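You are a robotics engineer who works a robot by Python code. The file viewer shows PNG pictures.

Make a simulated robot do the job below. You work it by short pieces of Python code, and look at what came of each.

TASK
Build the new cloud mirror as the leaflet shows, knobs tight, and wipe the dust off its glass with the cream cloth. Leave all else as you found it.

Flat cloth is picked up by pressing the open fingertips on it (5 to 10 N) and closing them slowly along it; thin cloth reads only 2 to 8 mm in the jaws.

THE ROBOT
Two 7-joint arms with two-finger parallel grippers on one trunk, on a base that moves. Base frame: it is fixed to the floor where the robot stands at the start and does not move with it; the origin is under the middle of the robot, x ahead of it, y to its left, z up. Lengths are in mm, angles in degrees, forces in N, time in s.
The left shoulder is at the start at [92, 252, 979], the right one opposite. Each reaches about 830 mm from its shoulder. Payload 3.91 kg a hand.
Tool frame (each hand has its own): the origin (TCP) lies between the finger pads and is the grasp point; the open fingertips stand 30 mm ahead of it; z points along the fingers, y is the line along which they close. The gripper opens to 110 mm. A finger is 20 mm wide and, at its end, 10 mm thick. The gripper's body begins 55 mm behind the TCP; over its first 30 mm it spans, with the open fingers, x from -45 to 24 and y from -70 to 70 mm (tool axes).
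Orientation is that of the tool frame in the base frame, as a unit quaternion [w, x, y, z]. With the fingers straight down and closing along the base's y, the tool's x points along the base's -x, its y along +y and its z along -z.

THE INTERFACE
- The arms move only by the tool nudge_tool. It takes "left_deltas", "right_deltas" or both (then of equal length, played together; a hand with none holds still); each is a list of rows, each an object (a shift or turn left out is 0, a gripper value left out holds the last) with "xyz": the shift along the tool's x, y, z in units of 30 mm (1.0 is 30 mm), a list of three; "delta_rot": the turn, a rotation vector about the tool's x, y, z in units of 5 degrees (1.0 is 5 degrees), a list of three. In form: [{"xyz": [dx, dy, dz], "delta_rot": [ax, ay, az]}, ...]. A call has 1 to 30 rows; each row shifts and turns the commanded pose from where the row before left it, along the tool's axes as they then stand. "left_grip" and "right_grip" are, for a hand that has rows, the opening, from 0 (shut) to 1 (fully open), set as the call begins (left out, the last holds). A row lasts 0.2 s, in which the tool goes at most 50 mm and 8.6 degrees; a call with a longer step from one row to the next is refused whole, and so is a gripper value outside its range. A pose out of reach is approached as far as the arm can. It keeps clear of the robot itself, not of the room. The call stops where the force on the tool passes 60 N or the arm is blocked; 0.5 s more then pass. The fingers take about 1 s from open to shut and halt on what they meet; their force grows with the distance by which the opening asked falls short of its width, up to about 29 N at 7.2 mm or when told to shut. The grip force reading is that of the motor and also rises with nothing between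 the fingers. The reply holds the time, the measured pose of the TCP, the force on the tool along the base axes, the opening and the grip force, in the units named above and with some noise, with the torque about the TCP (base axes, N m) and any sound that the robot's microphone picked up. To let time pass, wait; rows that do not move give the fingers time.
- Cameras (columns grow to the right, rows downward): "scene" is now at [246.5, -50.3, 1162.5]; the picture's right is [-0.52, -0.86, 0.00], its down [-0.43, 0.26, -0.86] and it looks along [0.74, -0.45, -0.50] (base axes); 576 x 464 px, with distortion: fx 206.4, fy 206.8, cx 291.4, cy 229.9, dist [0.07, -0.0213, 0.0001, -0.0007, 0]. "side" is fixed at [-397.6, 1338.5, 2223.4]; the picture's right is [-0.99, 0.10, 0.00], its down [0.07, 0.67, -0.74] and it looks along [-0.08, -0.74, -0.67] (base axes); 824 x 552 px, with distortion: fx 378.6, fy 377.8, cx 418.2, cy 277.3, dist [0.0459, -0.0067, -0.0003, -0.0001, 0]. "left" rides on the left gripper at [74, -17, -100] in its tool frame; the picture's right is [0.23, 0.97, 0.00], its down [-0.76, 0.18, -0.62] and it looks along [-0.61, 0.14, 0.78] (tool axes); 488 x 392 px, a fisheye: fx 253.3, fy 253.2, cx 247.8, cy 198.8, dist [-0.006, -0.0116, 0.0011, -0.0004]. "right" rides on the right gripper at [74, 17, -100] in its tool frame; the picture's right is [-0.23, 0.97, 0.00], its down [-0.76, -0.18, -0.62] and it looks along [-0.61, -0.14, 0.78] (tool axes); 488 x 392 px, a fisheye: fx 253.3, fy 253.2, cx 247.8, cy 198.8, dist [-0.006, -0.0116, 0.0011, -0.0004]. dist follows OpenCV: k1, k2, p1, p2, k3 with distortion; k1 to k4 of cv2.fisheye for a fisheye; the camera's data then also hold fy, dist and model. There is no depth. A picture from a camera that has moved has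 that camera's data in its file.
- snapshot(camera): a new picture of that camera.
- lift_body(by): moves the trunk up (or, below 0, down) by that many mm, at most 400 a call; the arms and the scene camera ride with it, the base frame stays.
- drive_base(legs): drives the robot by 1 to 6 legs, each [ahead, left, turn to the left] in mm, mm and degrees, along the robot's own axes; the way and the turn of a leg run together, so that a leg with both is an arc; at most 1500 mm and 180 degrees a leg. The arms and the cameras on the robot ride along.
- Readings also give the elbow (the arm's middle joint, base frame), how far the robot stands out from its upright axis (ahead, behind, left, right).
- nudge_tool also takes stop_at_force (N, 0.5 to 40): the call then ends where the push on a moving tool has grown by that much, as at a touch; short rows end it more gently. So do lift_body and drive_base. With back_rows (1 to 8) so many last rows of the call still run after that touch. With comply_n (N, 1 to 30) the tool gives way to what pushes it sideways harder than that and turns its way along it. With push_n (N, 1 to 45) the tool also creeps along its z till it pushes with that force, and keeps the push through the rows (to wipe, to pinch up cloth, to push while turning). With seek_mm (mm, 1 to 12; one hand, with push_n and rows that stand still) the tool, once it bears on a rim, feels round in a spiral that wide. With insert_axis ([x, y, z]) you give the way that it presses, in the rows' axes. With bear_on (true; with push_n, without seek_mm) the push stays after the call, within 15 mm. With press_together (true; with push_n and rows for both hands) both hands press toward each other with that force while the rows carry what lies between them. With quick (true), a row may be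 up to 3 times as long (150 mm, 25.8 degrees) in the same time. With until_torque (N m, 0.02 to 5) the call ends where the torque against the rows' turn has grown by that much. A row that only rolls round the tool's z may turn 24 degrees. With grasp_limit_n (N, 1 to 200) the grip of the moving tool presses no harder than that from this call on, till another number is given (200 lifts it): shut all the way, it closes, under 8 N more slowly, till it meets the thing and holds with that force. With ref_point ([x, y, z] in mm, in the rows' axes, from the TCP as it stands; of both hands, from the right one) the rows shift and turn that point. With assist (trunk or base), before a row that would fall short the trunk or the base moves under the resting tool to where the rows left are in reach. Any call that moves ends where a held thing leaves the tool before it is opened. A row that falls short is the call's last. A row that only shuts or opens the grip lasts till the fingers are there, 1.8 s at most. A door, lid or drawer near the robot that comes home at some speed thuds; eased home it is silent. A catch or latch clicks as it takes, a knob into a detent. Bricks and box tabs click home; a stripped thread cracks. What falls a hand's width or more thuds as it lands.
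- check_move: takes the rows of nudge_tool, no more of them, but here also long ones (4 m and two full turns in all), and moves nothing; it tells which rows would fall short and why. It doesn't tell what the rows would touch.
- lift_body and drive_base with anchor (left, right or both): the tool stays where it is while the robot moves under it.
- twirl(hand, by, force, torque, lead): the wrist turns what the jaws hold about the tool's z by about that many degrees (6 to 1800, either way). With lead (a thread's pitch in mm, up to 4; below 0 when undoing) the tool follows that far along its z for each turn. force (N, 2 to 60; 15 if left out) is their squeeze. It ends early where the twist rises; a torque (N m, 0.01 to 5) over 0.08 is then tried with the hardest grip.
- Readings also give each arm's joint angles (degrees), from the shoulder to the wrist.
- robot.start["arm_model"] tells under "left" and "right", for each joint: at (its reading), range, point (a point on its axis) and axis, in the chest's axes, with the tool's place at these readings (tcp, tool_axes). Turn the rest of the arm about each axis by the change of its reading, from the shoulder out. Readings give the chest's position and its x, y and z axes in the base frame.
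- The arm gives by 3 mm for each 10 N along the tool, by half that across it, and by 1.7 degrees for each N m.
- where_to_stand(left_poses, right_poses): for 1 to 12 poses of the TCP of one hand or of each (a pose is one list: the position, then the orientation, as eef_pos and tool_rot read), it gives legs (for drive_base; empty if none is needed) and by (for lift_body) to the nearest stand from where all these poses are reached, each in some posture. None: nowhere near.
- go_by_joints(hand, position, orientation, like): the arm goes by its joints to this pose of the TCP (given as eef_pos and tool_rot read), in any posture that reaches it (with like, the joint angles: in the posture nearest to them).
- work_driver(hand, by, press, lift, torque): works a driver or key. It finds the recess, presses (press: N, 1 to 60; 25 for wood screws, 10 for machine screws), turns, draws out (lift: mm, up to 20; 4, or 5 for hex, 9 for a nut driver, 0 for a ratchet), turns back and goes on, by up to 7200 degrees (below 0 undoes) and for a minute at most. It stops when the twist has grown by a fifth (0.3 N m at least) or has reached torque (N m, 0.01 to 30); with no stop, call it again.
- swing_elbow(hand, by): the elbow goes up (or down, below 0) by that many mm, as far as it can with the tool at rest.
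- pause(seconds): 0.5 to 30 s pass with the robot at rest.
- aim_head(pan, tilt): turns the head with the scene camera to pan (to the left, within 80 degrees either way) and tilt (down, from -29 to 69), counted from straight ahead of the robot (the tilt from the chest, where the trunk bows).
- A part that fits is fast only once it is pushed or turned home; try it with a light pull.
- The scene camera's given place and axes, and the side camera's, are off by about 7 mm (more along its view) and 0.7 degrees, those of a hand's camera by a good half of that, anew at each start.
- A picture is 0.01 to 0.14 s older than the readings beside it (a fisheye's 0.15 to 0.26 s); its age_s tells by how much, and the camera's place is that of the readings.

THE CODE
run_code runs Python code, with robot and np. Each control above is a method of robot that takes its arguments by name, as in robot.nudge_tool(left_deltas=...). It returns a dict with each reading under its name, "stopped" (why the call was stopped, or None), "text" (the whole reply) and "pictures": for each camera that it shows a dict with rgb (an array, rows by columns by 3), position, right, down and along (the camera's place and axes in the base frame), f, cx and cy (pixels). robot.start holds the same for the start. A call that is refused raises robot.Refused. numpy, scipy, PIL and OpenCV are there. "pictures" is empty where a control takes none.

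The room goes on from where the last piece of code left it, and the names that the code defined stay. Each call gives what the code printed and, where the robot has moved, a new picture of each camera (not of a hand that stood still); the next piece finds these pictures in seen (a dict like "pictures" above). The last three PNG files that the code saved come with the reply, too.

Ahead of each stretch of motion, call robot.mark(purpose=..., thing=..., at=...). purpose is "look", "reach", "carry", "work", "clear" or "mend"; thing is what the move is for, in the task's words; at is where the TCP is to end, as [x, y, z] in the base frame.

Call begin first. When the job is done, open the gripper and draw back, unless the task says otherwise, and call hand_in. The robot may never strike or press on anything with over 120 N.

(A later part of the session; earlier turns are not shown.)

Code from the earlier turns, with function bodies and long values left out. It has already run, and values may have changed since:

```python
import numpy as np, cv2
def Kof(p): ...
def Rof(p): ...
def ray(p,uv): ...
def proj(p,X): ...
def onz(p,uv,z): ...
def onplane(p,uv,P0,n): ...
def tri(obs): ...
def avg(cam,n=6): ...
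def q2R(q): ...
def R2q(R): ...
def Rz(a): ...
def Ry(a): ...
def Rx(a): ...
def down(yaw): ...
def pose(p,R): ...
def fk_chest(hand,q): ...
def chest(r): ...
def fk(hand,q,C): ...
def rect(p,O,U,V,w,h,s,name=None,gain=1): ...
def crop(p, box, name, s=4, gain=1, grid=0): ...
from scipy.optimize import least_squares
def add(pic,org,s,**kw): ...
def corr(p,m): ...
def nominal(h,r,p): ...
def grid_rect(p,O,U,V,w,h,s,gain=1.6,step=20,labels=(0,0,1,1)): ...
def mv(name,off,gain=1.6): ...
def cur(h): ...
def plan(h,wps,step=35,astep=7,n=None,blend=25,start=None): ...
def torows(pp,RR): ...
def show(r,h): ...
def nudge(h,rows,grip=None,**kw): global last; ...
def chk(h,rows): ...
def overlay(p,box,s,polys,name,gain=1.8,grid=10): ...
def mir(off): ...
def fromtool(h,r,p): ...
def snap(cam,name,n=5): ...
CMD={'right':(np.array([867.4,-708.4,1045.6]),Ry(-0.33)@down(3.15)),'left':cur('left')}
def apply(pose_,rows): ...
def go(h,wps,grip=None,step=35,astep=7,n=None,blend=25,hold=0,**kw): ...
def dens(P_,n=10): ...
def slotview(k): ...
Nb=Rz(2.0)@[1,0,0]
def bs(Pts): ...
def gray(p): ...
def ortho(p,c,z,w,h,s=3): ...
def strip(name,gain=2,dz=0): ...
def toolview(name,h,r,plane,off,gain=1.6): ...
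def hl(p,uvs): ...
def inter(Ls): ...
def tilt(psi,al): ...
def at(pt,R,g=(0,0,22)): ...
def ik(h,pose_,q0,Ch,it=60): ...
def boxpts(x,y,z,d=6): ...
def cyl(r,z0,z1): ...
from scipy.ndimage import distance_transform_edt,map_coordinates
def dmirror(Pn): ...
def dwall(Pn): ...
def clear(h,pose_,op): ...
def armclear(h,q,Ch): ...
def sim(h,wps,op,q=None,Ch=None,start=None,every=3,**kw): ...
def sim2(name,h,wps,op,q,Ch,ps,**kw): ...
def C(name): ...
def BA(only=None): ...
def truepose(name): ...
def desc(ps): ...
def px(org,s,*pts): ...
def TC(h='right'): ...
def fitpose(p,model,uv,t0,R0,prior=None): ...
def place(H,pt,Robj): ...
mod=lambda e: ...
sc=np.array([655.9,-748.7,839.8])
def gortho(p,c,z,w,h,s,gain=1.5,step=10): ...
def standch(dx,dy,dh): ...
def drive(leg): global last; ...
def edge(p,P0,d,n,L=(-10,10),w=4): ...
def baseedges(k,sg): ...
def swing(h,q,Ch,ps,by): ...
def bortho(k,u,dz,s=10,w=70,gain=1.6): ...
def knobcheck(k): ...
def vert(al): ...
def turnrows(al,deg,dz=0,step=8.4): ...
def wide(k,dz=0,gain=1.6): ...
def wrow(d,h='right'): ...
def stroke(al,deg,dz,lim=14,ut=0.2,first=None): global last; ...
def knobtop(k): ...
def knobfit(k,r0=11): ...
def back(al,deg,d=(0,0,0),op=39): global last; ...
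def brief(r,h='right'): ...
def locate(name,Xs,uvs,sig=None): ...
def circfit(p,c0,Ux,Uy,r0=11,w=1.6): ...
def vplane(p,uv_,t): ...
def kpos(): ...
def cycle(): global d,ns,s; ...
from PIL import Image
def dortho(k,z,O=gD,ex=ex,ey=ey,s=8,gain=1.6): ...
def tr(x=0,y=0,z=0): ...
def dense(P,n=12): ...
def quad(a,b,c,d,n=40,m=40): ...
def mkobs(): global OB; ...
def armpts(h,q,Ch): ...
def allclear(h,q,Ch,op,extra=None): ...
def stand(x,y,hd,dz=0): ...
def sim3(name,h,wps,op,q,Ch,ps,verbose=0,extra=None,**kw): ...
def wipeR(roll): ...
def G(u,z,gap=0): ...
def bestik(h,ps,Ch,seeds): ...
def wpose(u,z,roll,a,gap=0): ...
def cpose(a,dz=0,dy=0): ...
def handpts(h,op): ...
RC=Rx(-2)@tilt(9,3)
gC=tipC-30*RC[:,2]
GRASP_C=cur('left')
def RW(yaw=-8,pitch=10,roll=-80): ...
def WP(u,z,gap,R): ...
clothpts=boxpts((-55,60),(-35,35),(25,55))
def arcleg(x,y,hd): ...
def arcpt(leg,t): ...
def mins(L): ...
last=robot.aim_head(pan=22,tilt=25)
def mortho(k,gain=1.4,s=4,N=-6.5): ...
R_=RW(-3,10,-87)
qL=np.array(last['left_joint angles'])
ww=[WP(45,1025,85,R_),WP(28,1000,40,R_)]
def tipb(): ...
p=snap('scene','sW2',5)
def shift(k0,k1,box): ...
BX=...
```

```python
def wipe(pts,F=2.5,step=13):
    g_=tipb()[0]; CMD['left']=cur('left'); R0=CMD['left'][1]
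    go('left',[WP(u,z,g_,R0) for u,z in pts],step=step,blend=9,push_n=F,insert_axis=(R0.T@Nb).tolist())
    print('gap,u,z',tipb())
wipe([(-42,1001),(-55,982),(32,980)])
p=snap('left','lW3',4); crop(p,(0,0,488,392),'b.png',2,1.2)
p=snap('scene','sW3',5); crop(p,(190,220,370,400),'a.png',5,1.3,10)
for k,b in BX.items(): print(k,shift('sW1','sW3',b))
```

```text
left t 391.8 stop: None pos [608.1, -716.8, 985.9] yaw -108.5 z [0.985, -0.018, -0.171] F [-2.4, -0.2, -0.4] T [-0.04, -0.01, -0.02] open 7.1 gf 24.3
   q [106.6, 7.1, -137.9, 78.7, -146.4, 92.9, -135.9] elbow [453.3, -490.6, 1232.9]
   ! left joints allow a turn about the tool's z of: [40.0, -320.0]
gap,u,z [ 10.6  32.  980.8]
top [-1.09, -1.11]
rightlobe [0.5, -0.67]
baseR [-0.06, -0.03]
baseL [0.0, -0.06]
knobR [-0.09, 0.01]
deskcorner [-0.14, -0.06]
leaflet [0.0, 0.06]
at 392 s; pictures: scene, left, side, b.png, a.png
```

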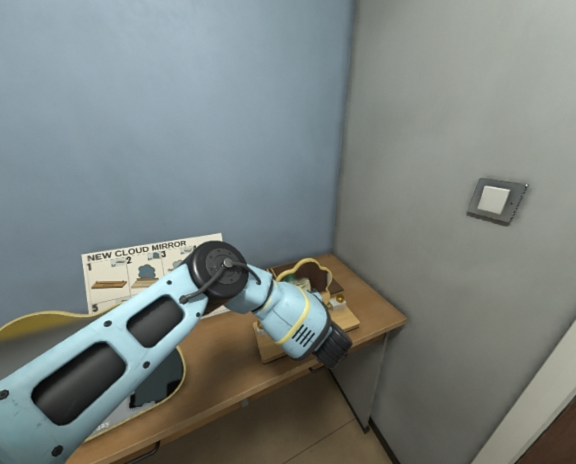

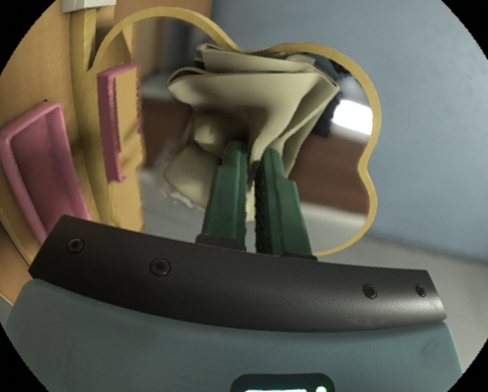

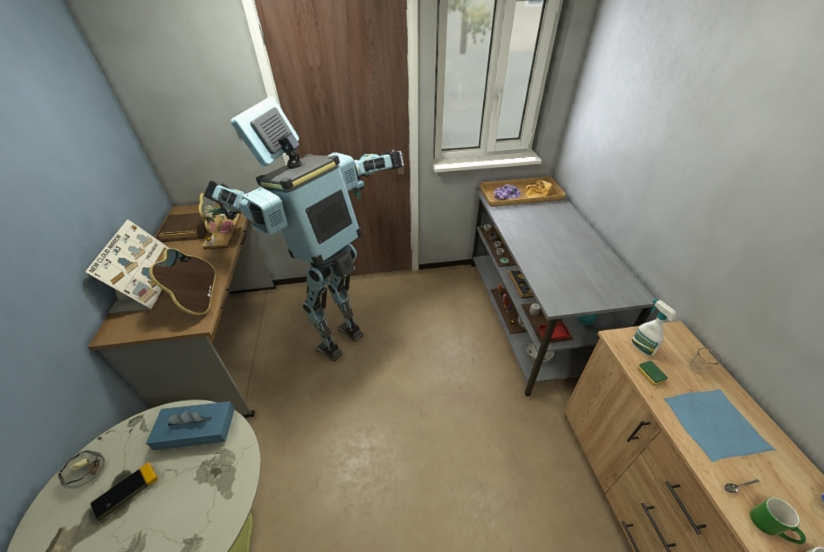

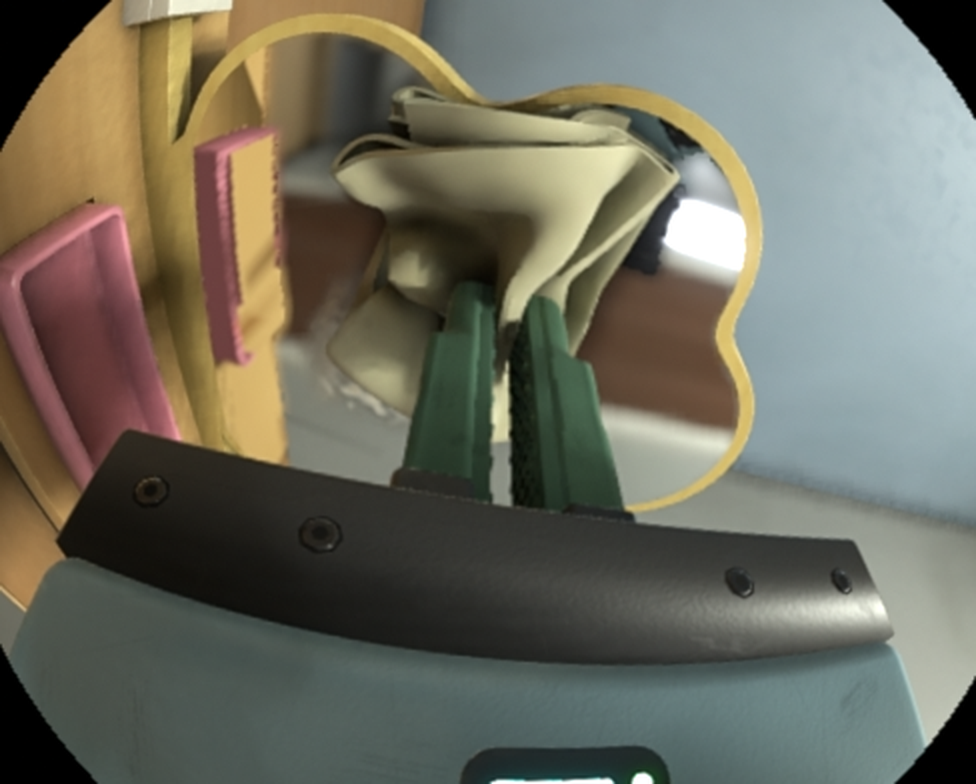

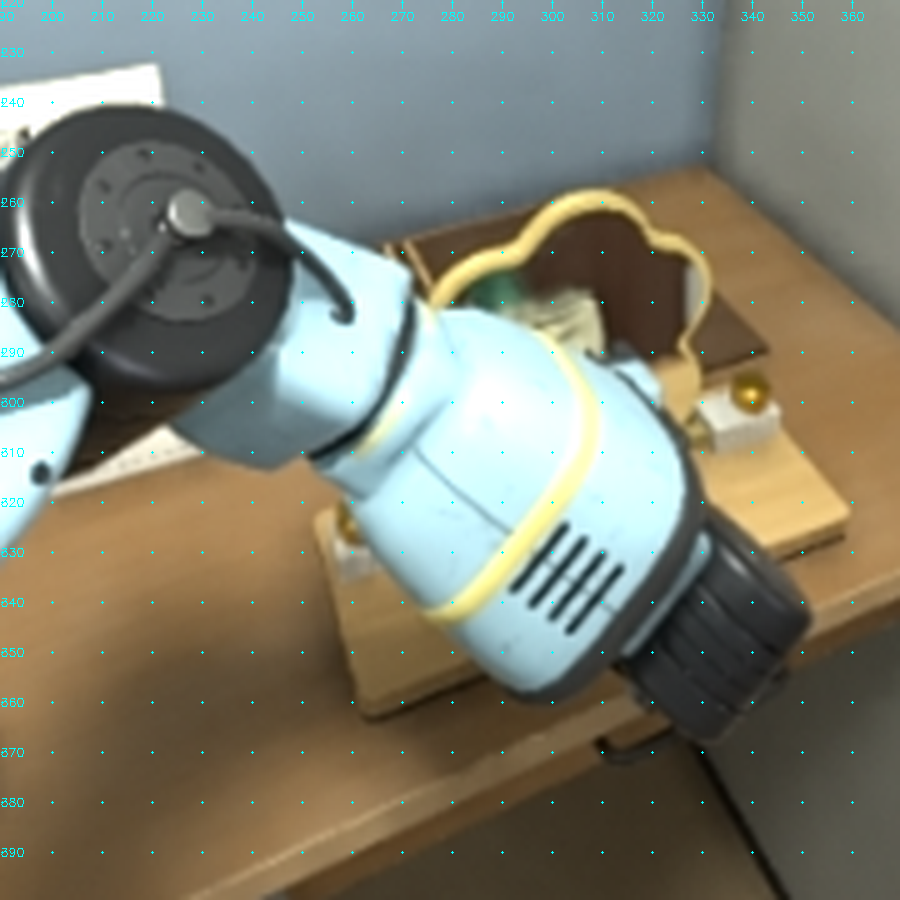

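```python
wipe([(32,959),(-58,959),(-52,937),(28,937),(24,916),(-40,916)])
print(allclear('left',np.array(last['left_joint angles']),chest(last),8))
p=snap('left','lW4',5); crop(p,(0,0,488,392),'b.png',2,1.2)
p=snap('scene','sW4',8); crop(p,(190,220,370,400),'a.png',5,1.3,10)
Image.fromarray(np.hstack([mortho('lW4',s=3),mortho('sW4',s=3)])).save('c.png')
for k,b in BX.items(): print(k,shift('sW1','sW4',b))
```

```text
left t 397.6 stop: None pos [608.1, -788.2, 921.3] yaw -107.4 z [0.985, -0.015, -0.172] F [-1.7, -0.3, -0.9] T [0.01, 0.01, 0.02] open 7.0 gf 24.5
   q [90.3, -8.1, -139.1, 40.9, -144.8, 80.0, -144.1] elbow [378.0, -540.1, 1137.9]
   ! left joints allow a turn about the tool's z of: [30.0, -320.0]
gap,u,z [ 13.1 -39.3 916.1]
{'old': (319, 294), 'leaf': (320, 412), 'base': (32, 132), 'desk': (54, 119), 'new': (9, 169), 'wall': (272, 282)}
top [-0.71, -0.84]
rightlobe [0.49, -0.52]
baseR [2.39, -1.0]
baseL [6.54, 5.37]
knobR [0.08, 0.1]
deskcorner [-0.03, 0.01]
leaflet [0.08, 0.03]
at 398 s; pictures: scene, left, side, b.png, a.png, c.png
```

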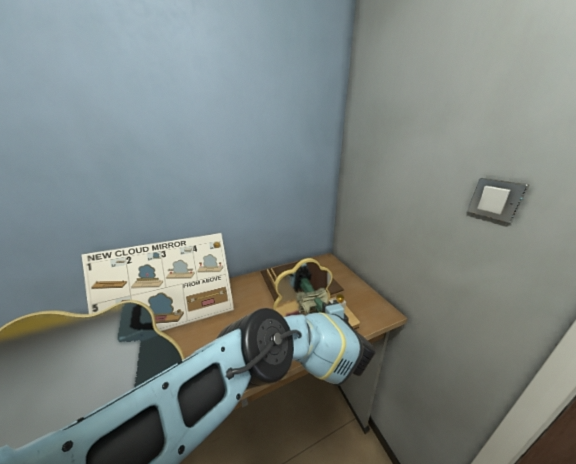

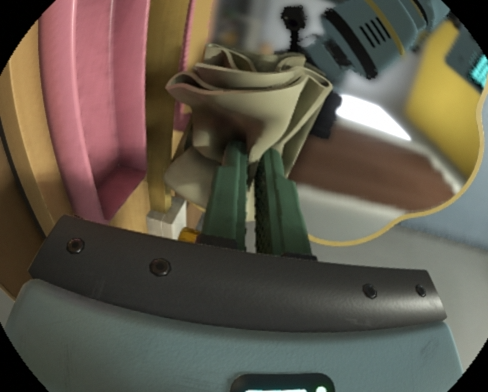

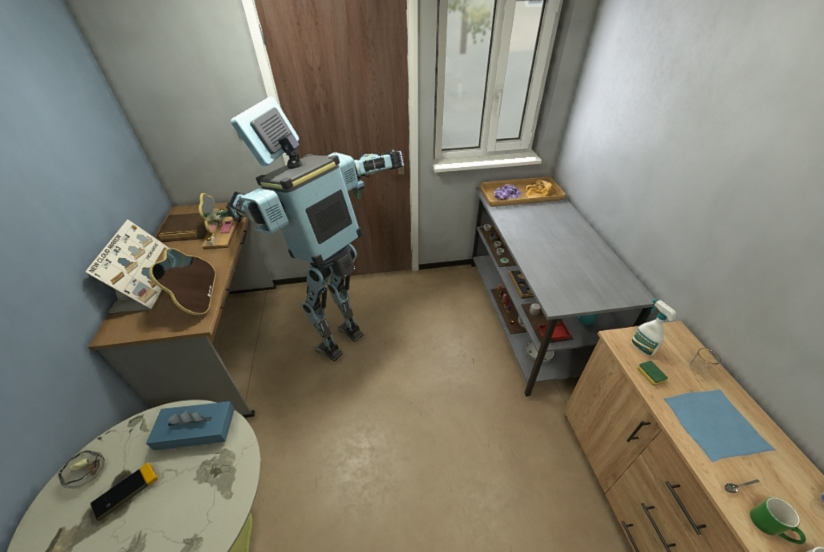

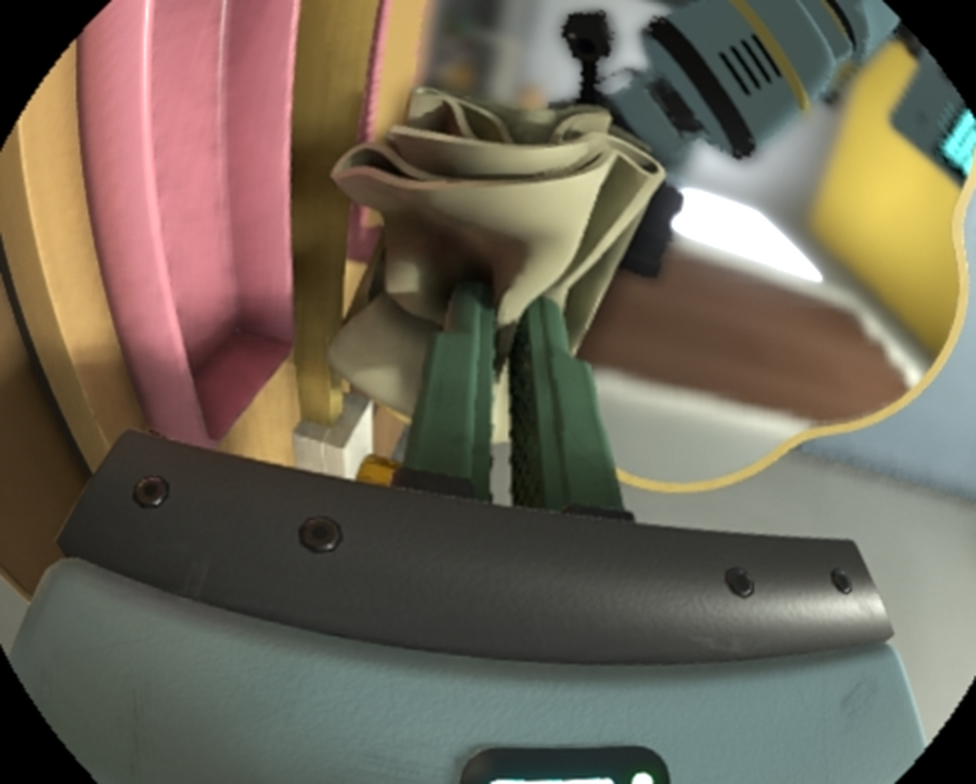

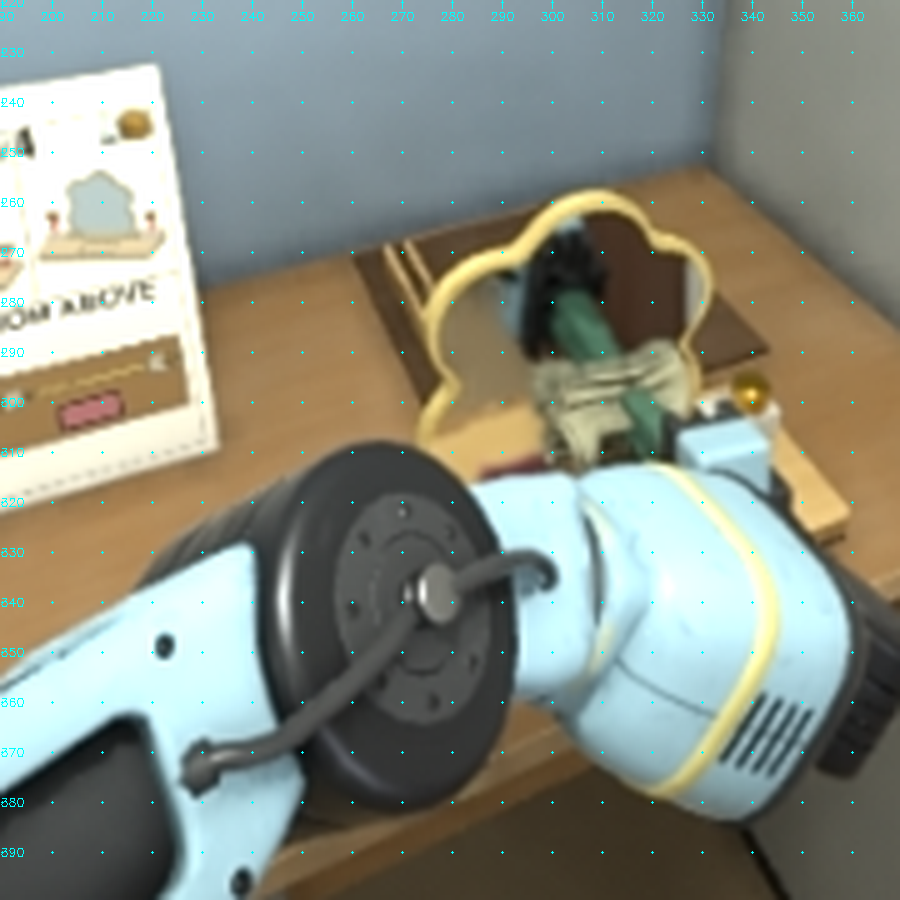

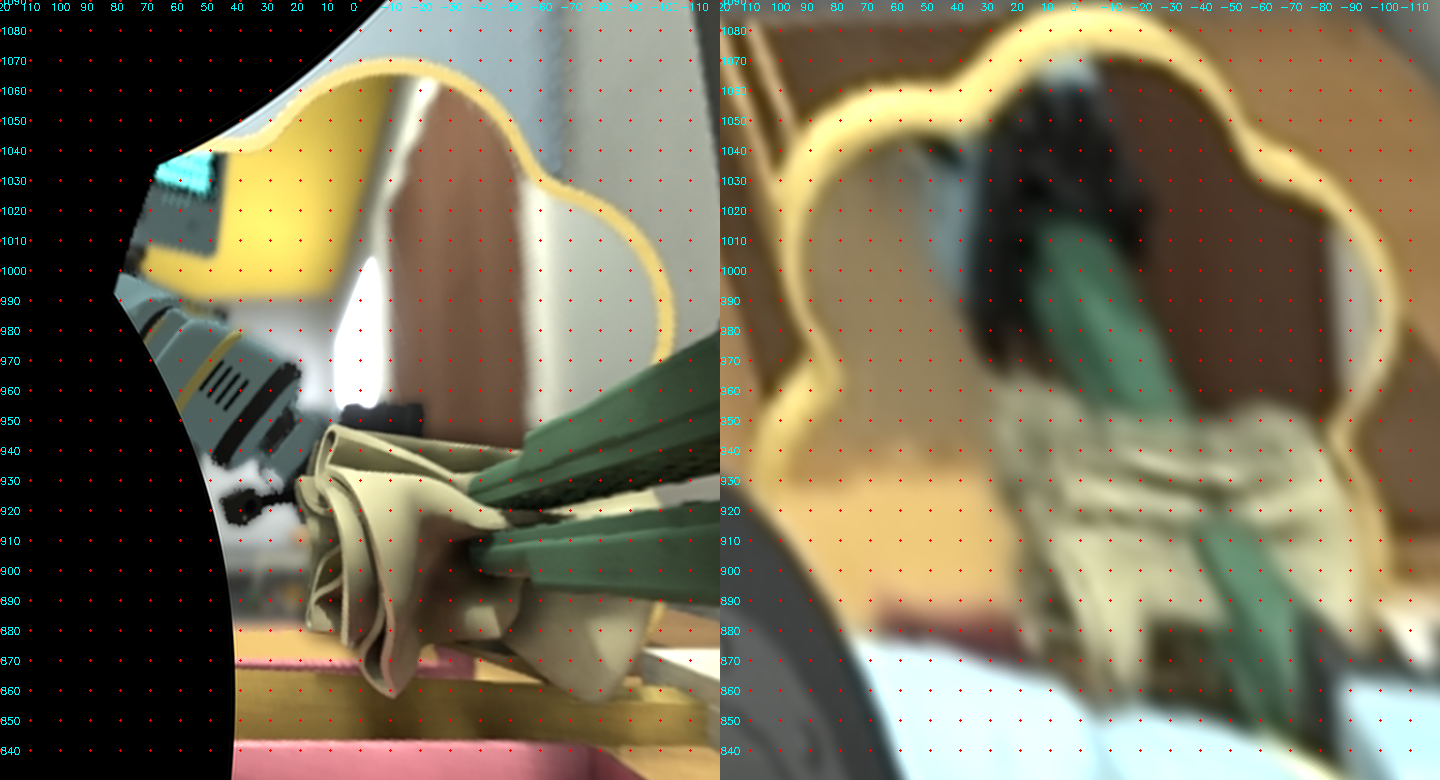

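```python
CMD['left']=cur('left')
robot.mark(purpose='carry',thing='cream cloth',at=[float(v) for v in GRASP_C[0]])
go('left',[WP(-36,925,45,R_),WP(20,1025,85,R_)],step=25,blend=15,hold=1)
p=snap('left','lW5',8); crop(p,(60,0,400,260),'b.png',3,1.2)
p=snap('scene','sW5',5)
Image.fromarray(mortho('lW5',s=4)).save('c.png')
for k,b in BX.items(): print(k,shift('sW1','sW5',b))
```

```text
left t 399.7 stop: None pos [536.8, -731.7, 1028.9] yaw -107.9 z [0.984, -0.015, -0.18] F [0.3, -0.3, -0.5] T [-0.01, 0.03, 0.0] open 7.0 gf 24.9
   q [112.9, 2.4, -134.6, 88.0, -138.6, 101.9, -134.8] elbow [432.1, -510.3, 1270.4]
   ! left joints allow a turn about the tool's z of: [40.0, -320.0]
top [-0.18, -0.13]
rightlobe [0.45, -0.71]
baseR [-12.91, 6.31]
baseL [-0.16, 0.08]
knobR [0.44, 1.49]
deskcorner [-0.0, 0.01]
leaflet [-0.04, 0.01]
at 400 s; pictures: scene, left, side, b.png, c.png
```

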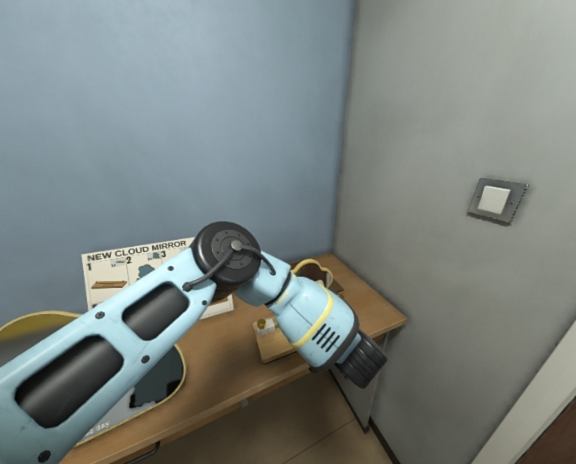

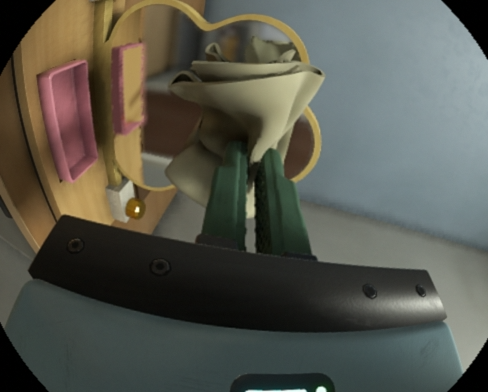

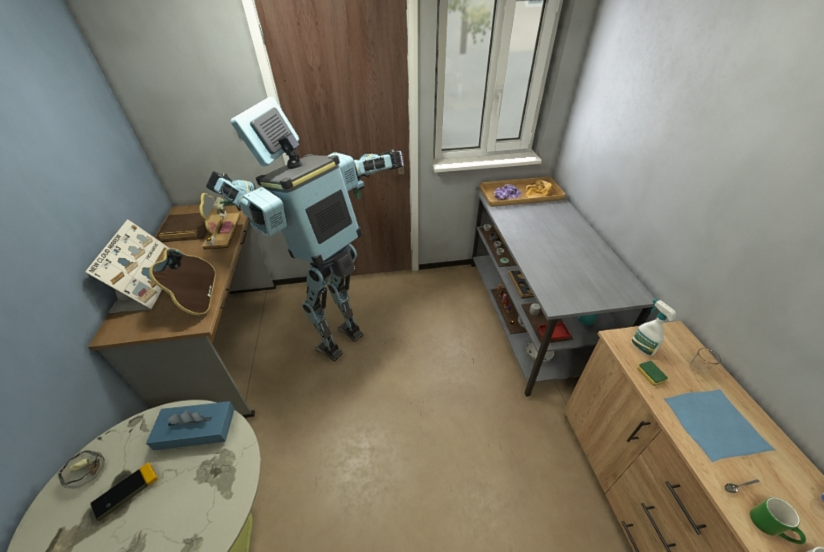

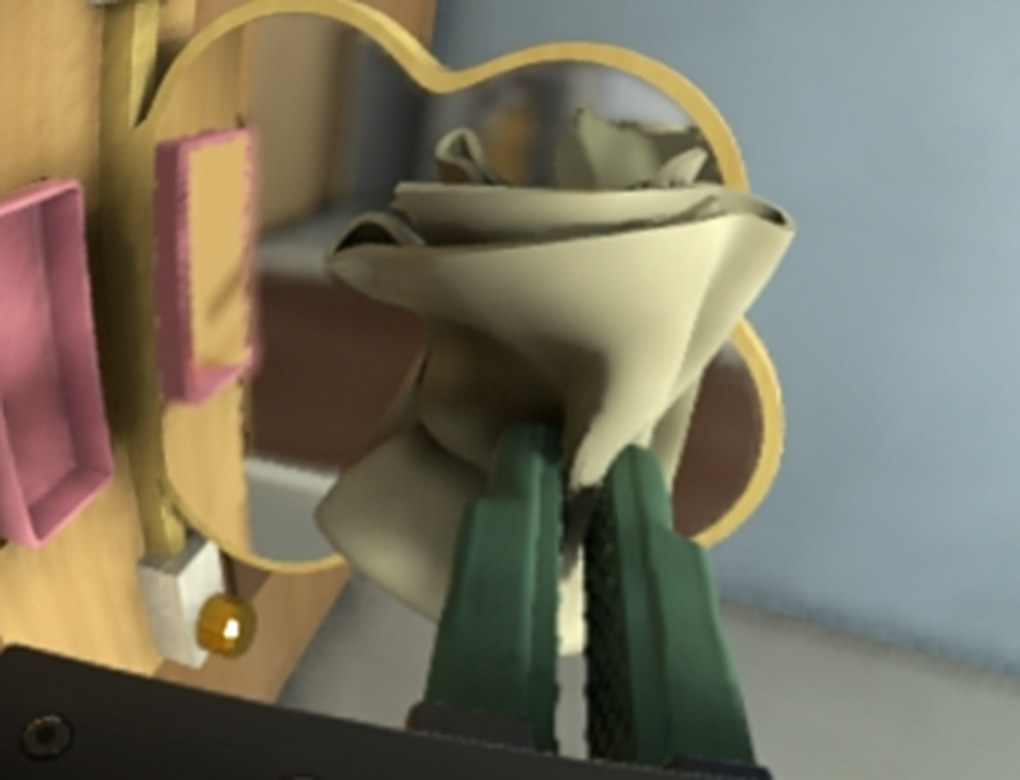

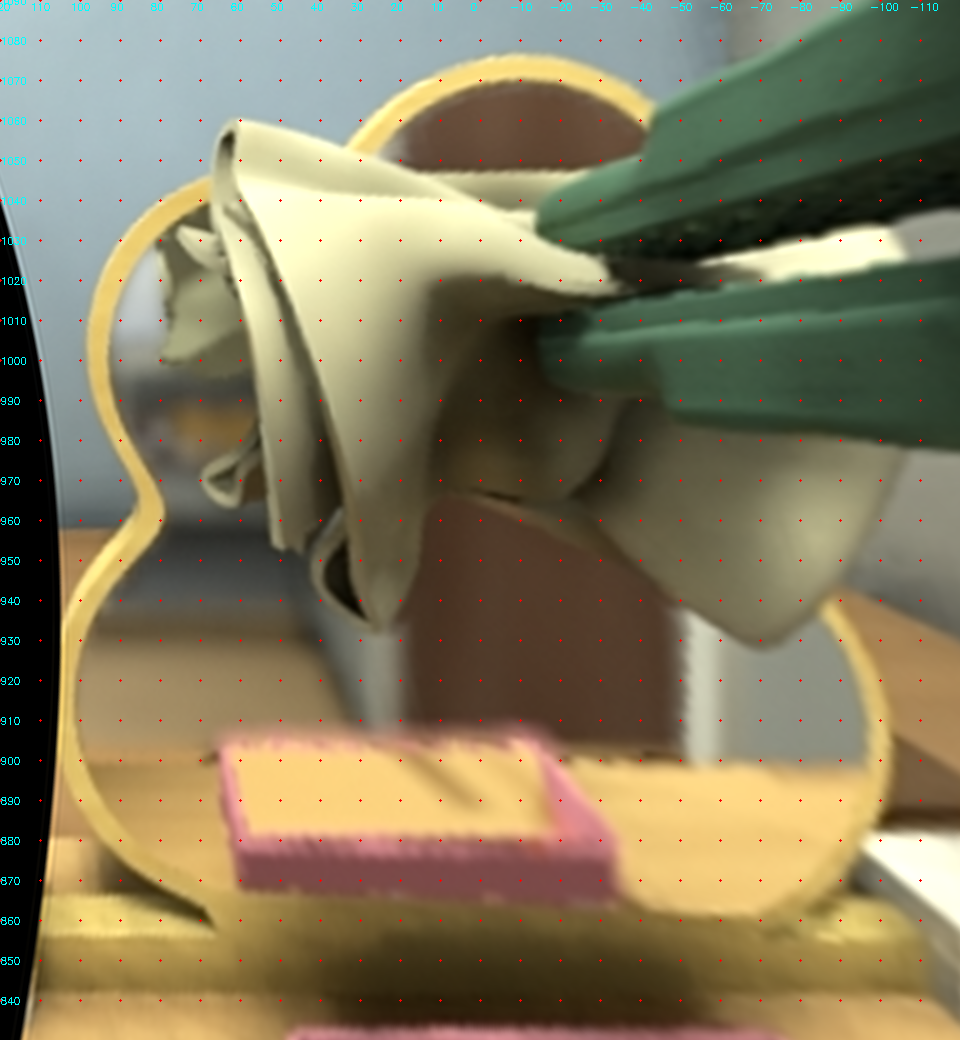

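```python
wb=[((530,-560,1180),tilt(-25,28))]
qL=np.array(last['left_joint angles'])
sim3('up','left',wb,8,qL,chest(last),CMD['left'],extra=clothpts)
go('left',wb,hold=1)
p=snap('scene','sW6',12); crop(p,(230,240,380,375),'a.png',7,1.3)
p=snap('left','lW6',6)
Image.fromarray(np.hstack([mortho('lW6',s=3),mortho('sW6',s=3)])).save('c.png')
for k,b in BX.items(): print(k,shift('sW0','sW6',b))
qL=np.array(last['left_joint angles']); qR=np.array(last['right_joint angles'])
gB=gC+[0,7,0]
wp=[((810,-130,1190),tilt(3,14)),((848,15,1130),tilt(9,8)),(gB+[-6,22,110],RC),(gB+[0,2,35],RC)]
for st in ((230,-370,-42.31),(200,-340,-42.31),(230,-370,-30)):
    leg=arcleg(*st); print('==',st,np.round(leg))
    print(' L',mins([allclear('left',qL,stand(*arcpt(leg,t)),9,clothpts) for t in np.linspace(.1,1,6)]),' R',mins([allclear('right',qR,stand(*arcpt(leg,t)),22) for t in np.linspace(.1,1,6)]))
    Ch=stand(*st); ps=fk('left',qL,Ch)[:2]; print(' hand',ps[0].round())
    sim3('back','left',wp+[(gB+[0,0,-6],RC)],9,qL,Ch,ps,extra=clothpts[clothpts[:,2]<35])
    print('   ',chk('left',plan('left',wp+[(gB+[0,0,-6],RC)],start=ps,n=28))[:300])
```

```text
up 16  {'new': [47, 221]} q [125, 56, -94, 121, -101, 91, -99] mg [45, 26, 14, 23, 26, 12, 39] elb [ 512. -223. 1310.]
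left t 403.4 stop: None pos [532.8, -559.7, 1179.0] yaw -25.1 z [0.421, -0.199, -0.885] F [0.2, -0.2, 0.3] T [0.04, -0.01, -0.03] open 6.0 gf 22.5
   q [123.5, 56.3, -92.9, 120.2, -100.9, 91.6, -100.3] elbow [515.0, -221.7, 1307.0]
   ! left joints allow a turn about the tool's z of: [70.0, -270.0]
top [-0.07, -0.11]
rightlobe [0.3, -0.08]
baseR [0.0, -0.0]
baseL [0.07, -0.09]
knobR [0.02, -0.0]
deskcorner [-0.01, -0.0]
leaflet [-0.06, -3.63]
== (230, -370, -42.31) [110. 212.   0.]
 L {'leaf': [126, 216]}  R {}
 hand [ 757. -478. 1180.]
back 26  {'old': [94, 59], 'leaf': [16, 37], 'desk': [6, 182], 'wall': [39, 60]} q [128, 102, -141, 82, -91, 59, -147] mg [39, 32, 6, 17, 63, 2, 23] elb [ 608.   70. 1192.]
    every row is in reach
== (200, -340, -42.31) [ 68. 214.   0.]
 L {}  R {}
 hand [ 727. -448. 1180.]
back 26  {'old': [94, 68], 'leaf': [16, 37], 'desk': [6, 182], 'wall': [39, 60]} q [116, 91, -138, 76, -81, 53, -147] mg [40, 39, 9, 20, 63, 5, 25] elb [ 622.   66. 1216.]
    every row is in reach
== (230, -370, -30) [133. 199.  12.]
 L {'old': [97, 157], 'leaf': [116, 263]}  R {}
 hand [ 768. -363. 1180.]
back 23  {'old': [94, 65], 'leaf': [16, 37], 'desk': [6, 182], 'wall': [39, 60]} q [98, 77, -119, 74, -80, 54, -147] mg [42, 53, 28, 23, 64, 12, 25] elb [ 618.   64. 1211.]
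    every row is in reach
at 404 s; pictures: scene, left, side, a.png, c.png
```

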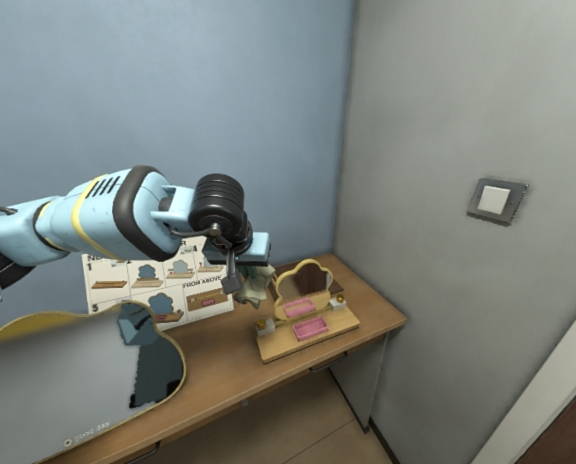

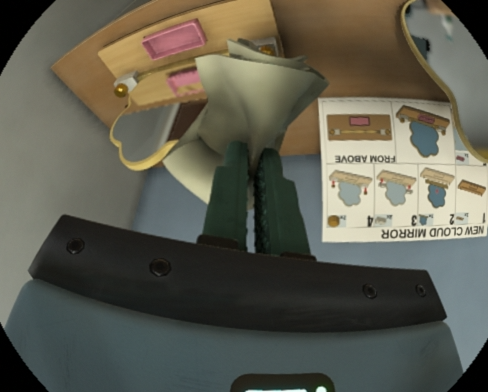

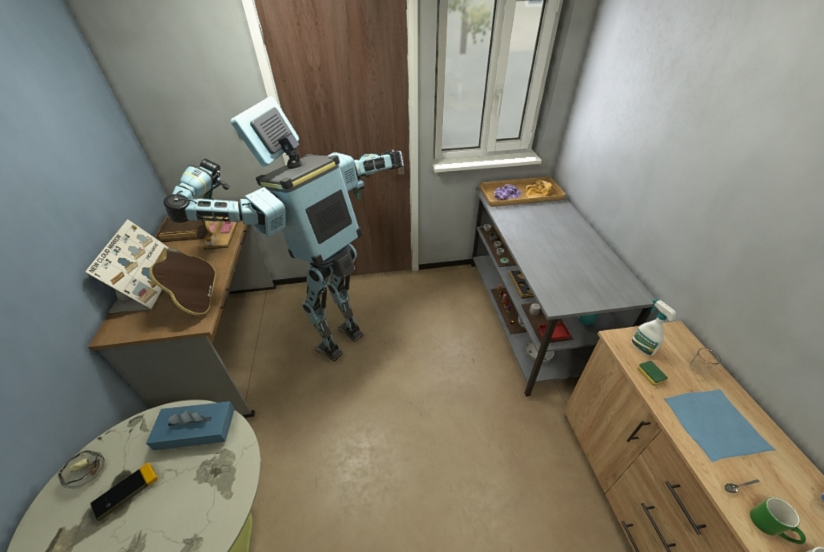

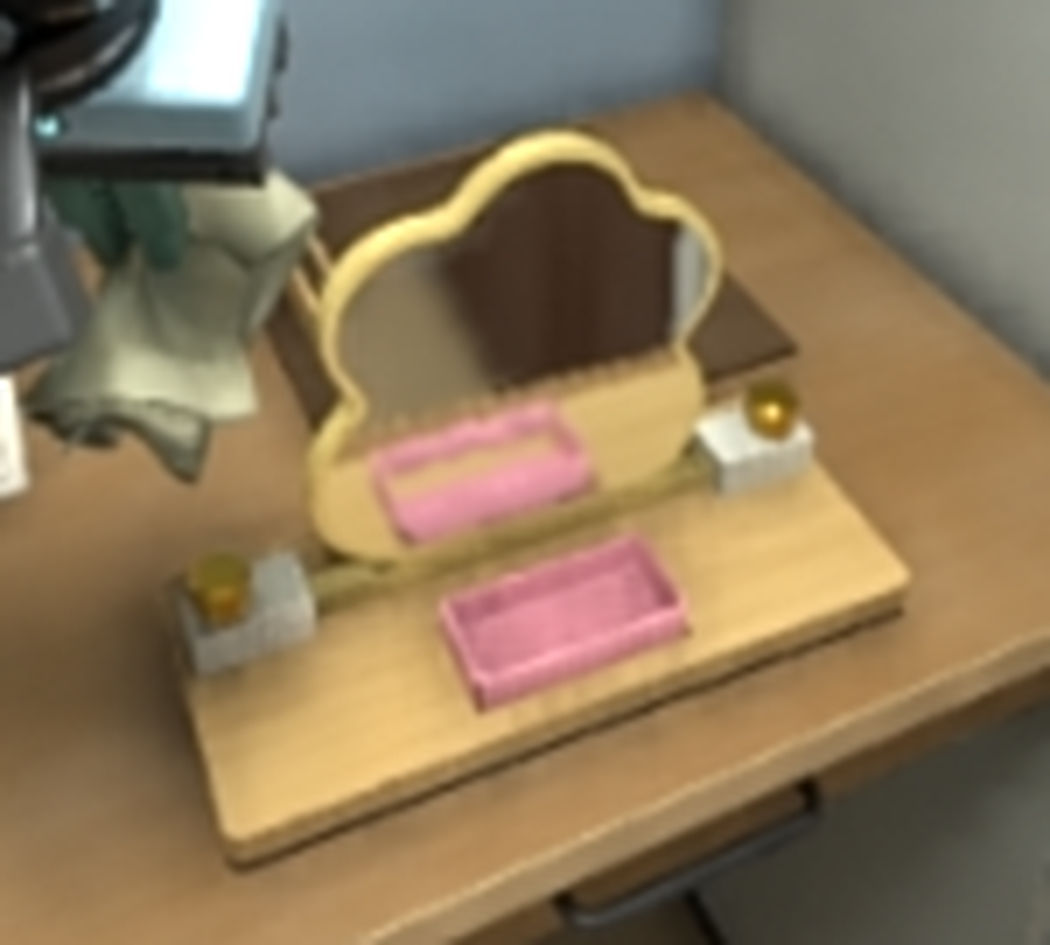

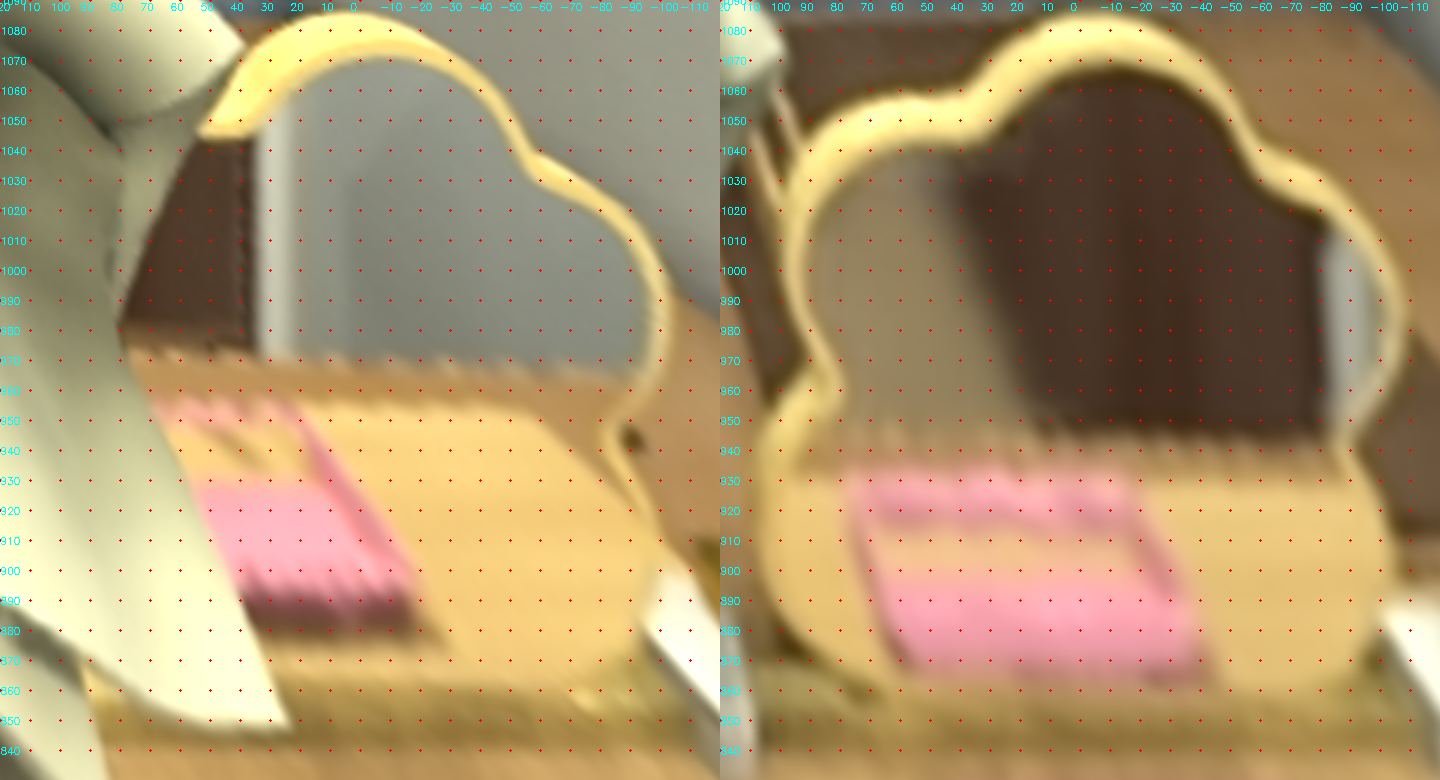

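```python
robot.mark(purpose='carry',thing='cream cloth',at=[float(v) for v in gB])
drive(arcleg(222,-355,-30)); show(last,'left')
qL=np.array(last['left_joint angles'])
sim3('back','left',wp,8,qL,chest(last),CMD['left'],extra=clothpts)
if last['left_opening']>2:
    go('left',wp[:3],hold=1)
    print(allclear('left',np.array(last['left_joint angles']),chest(last),8))
p=snap('left','lB0',3); crop(p,(0,0,488,392),'b.png',2,1.2)
Image.fromarray(gortho(p,(870,-40),821,260,260,4,1.3,10)).save('a.png')
crop(avg('side',4),(70,240,170,350),'c.png',8,1.2)
```

```text
base [ 217.  -350.3  -29.5] None
right t 406.4 stop: None pos [109.2, -855.0, 944.7] yaw 50.3 z [0.004, -0.0, -1.0] F [-0.7, -0.2, 0.6] T [0.01, 0.0, 0.01] open 21.8 gf 0.1
   q [98.3, 123.3, -110.1, 137.7, 73.4, -71.5, -63.2] elbow [-167.0, -762.8, 1238.6]
left t 406.4 stop: None pos [758.0, -342.8, 1179.2] yaw -12.4 z [0.456, -0.1, -0.884] F [0.6, 0.6, 0.6] T [0.01, 0.0, -0.04] open 5.9 gf 22.2
   q [123.5, 56.3, -92.9, 120.2, -100.9, 91.6, -100.3] elbow [665.3, -20.8, 1307.4]
back 21  {'old': [80, 84], 'leaf': [17, 48], 'desk': [23, 223], 'wall': [38, 60]} q [101, 78, -114, 76, -84, 61, -145] mg [43, 56, 33, 24, 64, 13, 27] elb [ 605.   84. 1218.]
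left t 410.6 stop: None pos [871.0, 2.4, 974.2] yaw 8.8 z [0.054, -0.024, -0.998] F [-0.7, -0.9, -0.2] T [0.02, -0.02, -0.03] open 5.9 gf 22.5
   q [108.0, 84.8, -107.9, 81.3, -87.6, 73.6, -145.5] elbow [579.6, 110.4, 1229.5]
   ! left joints allow a turn about the tool's z of: [20.0, -310.0]
{'old': (94, 121), 'leaf': (42, 95), 'base': (571, 555), 'desk': (124, 292), 'new': (426, 381), 'wall': (58, 67)}
at 411 s; pictures: scene, right, left, side, b.png, a.png, c.png
```

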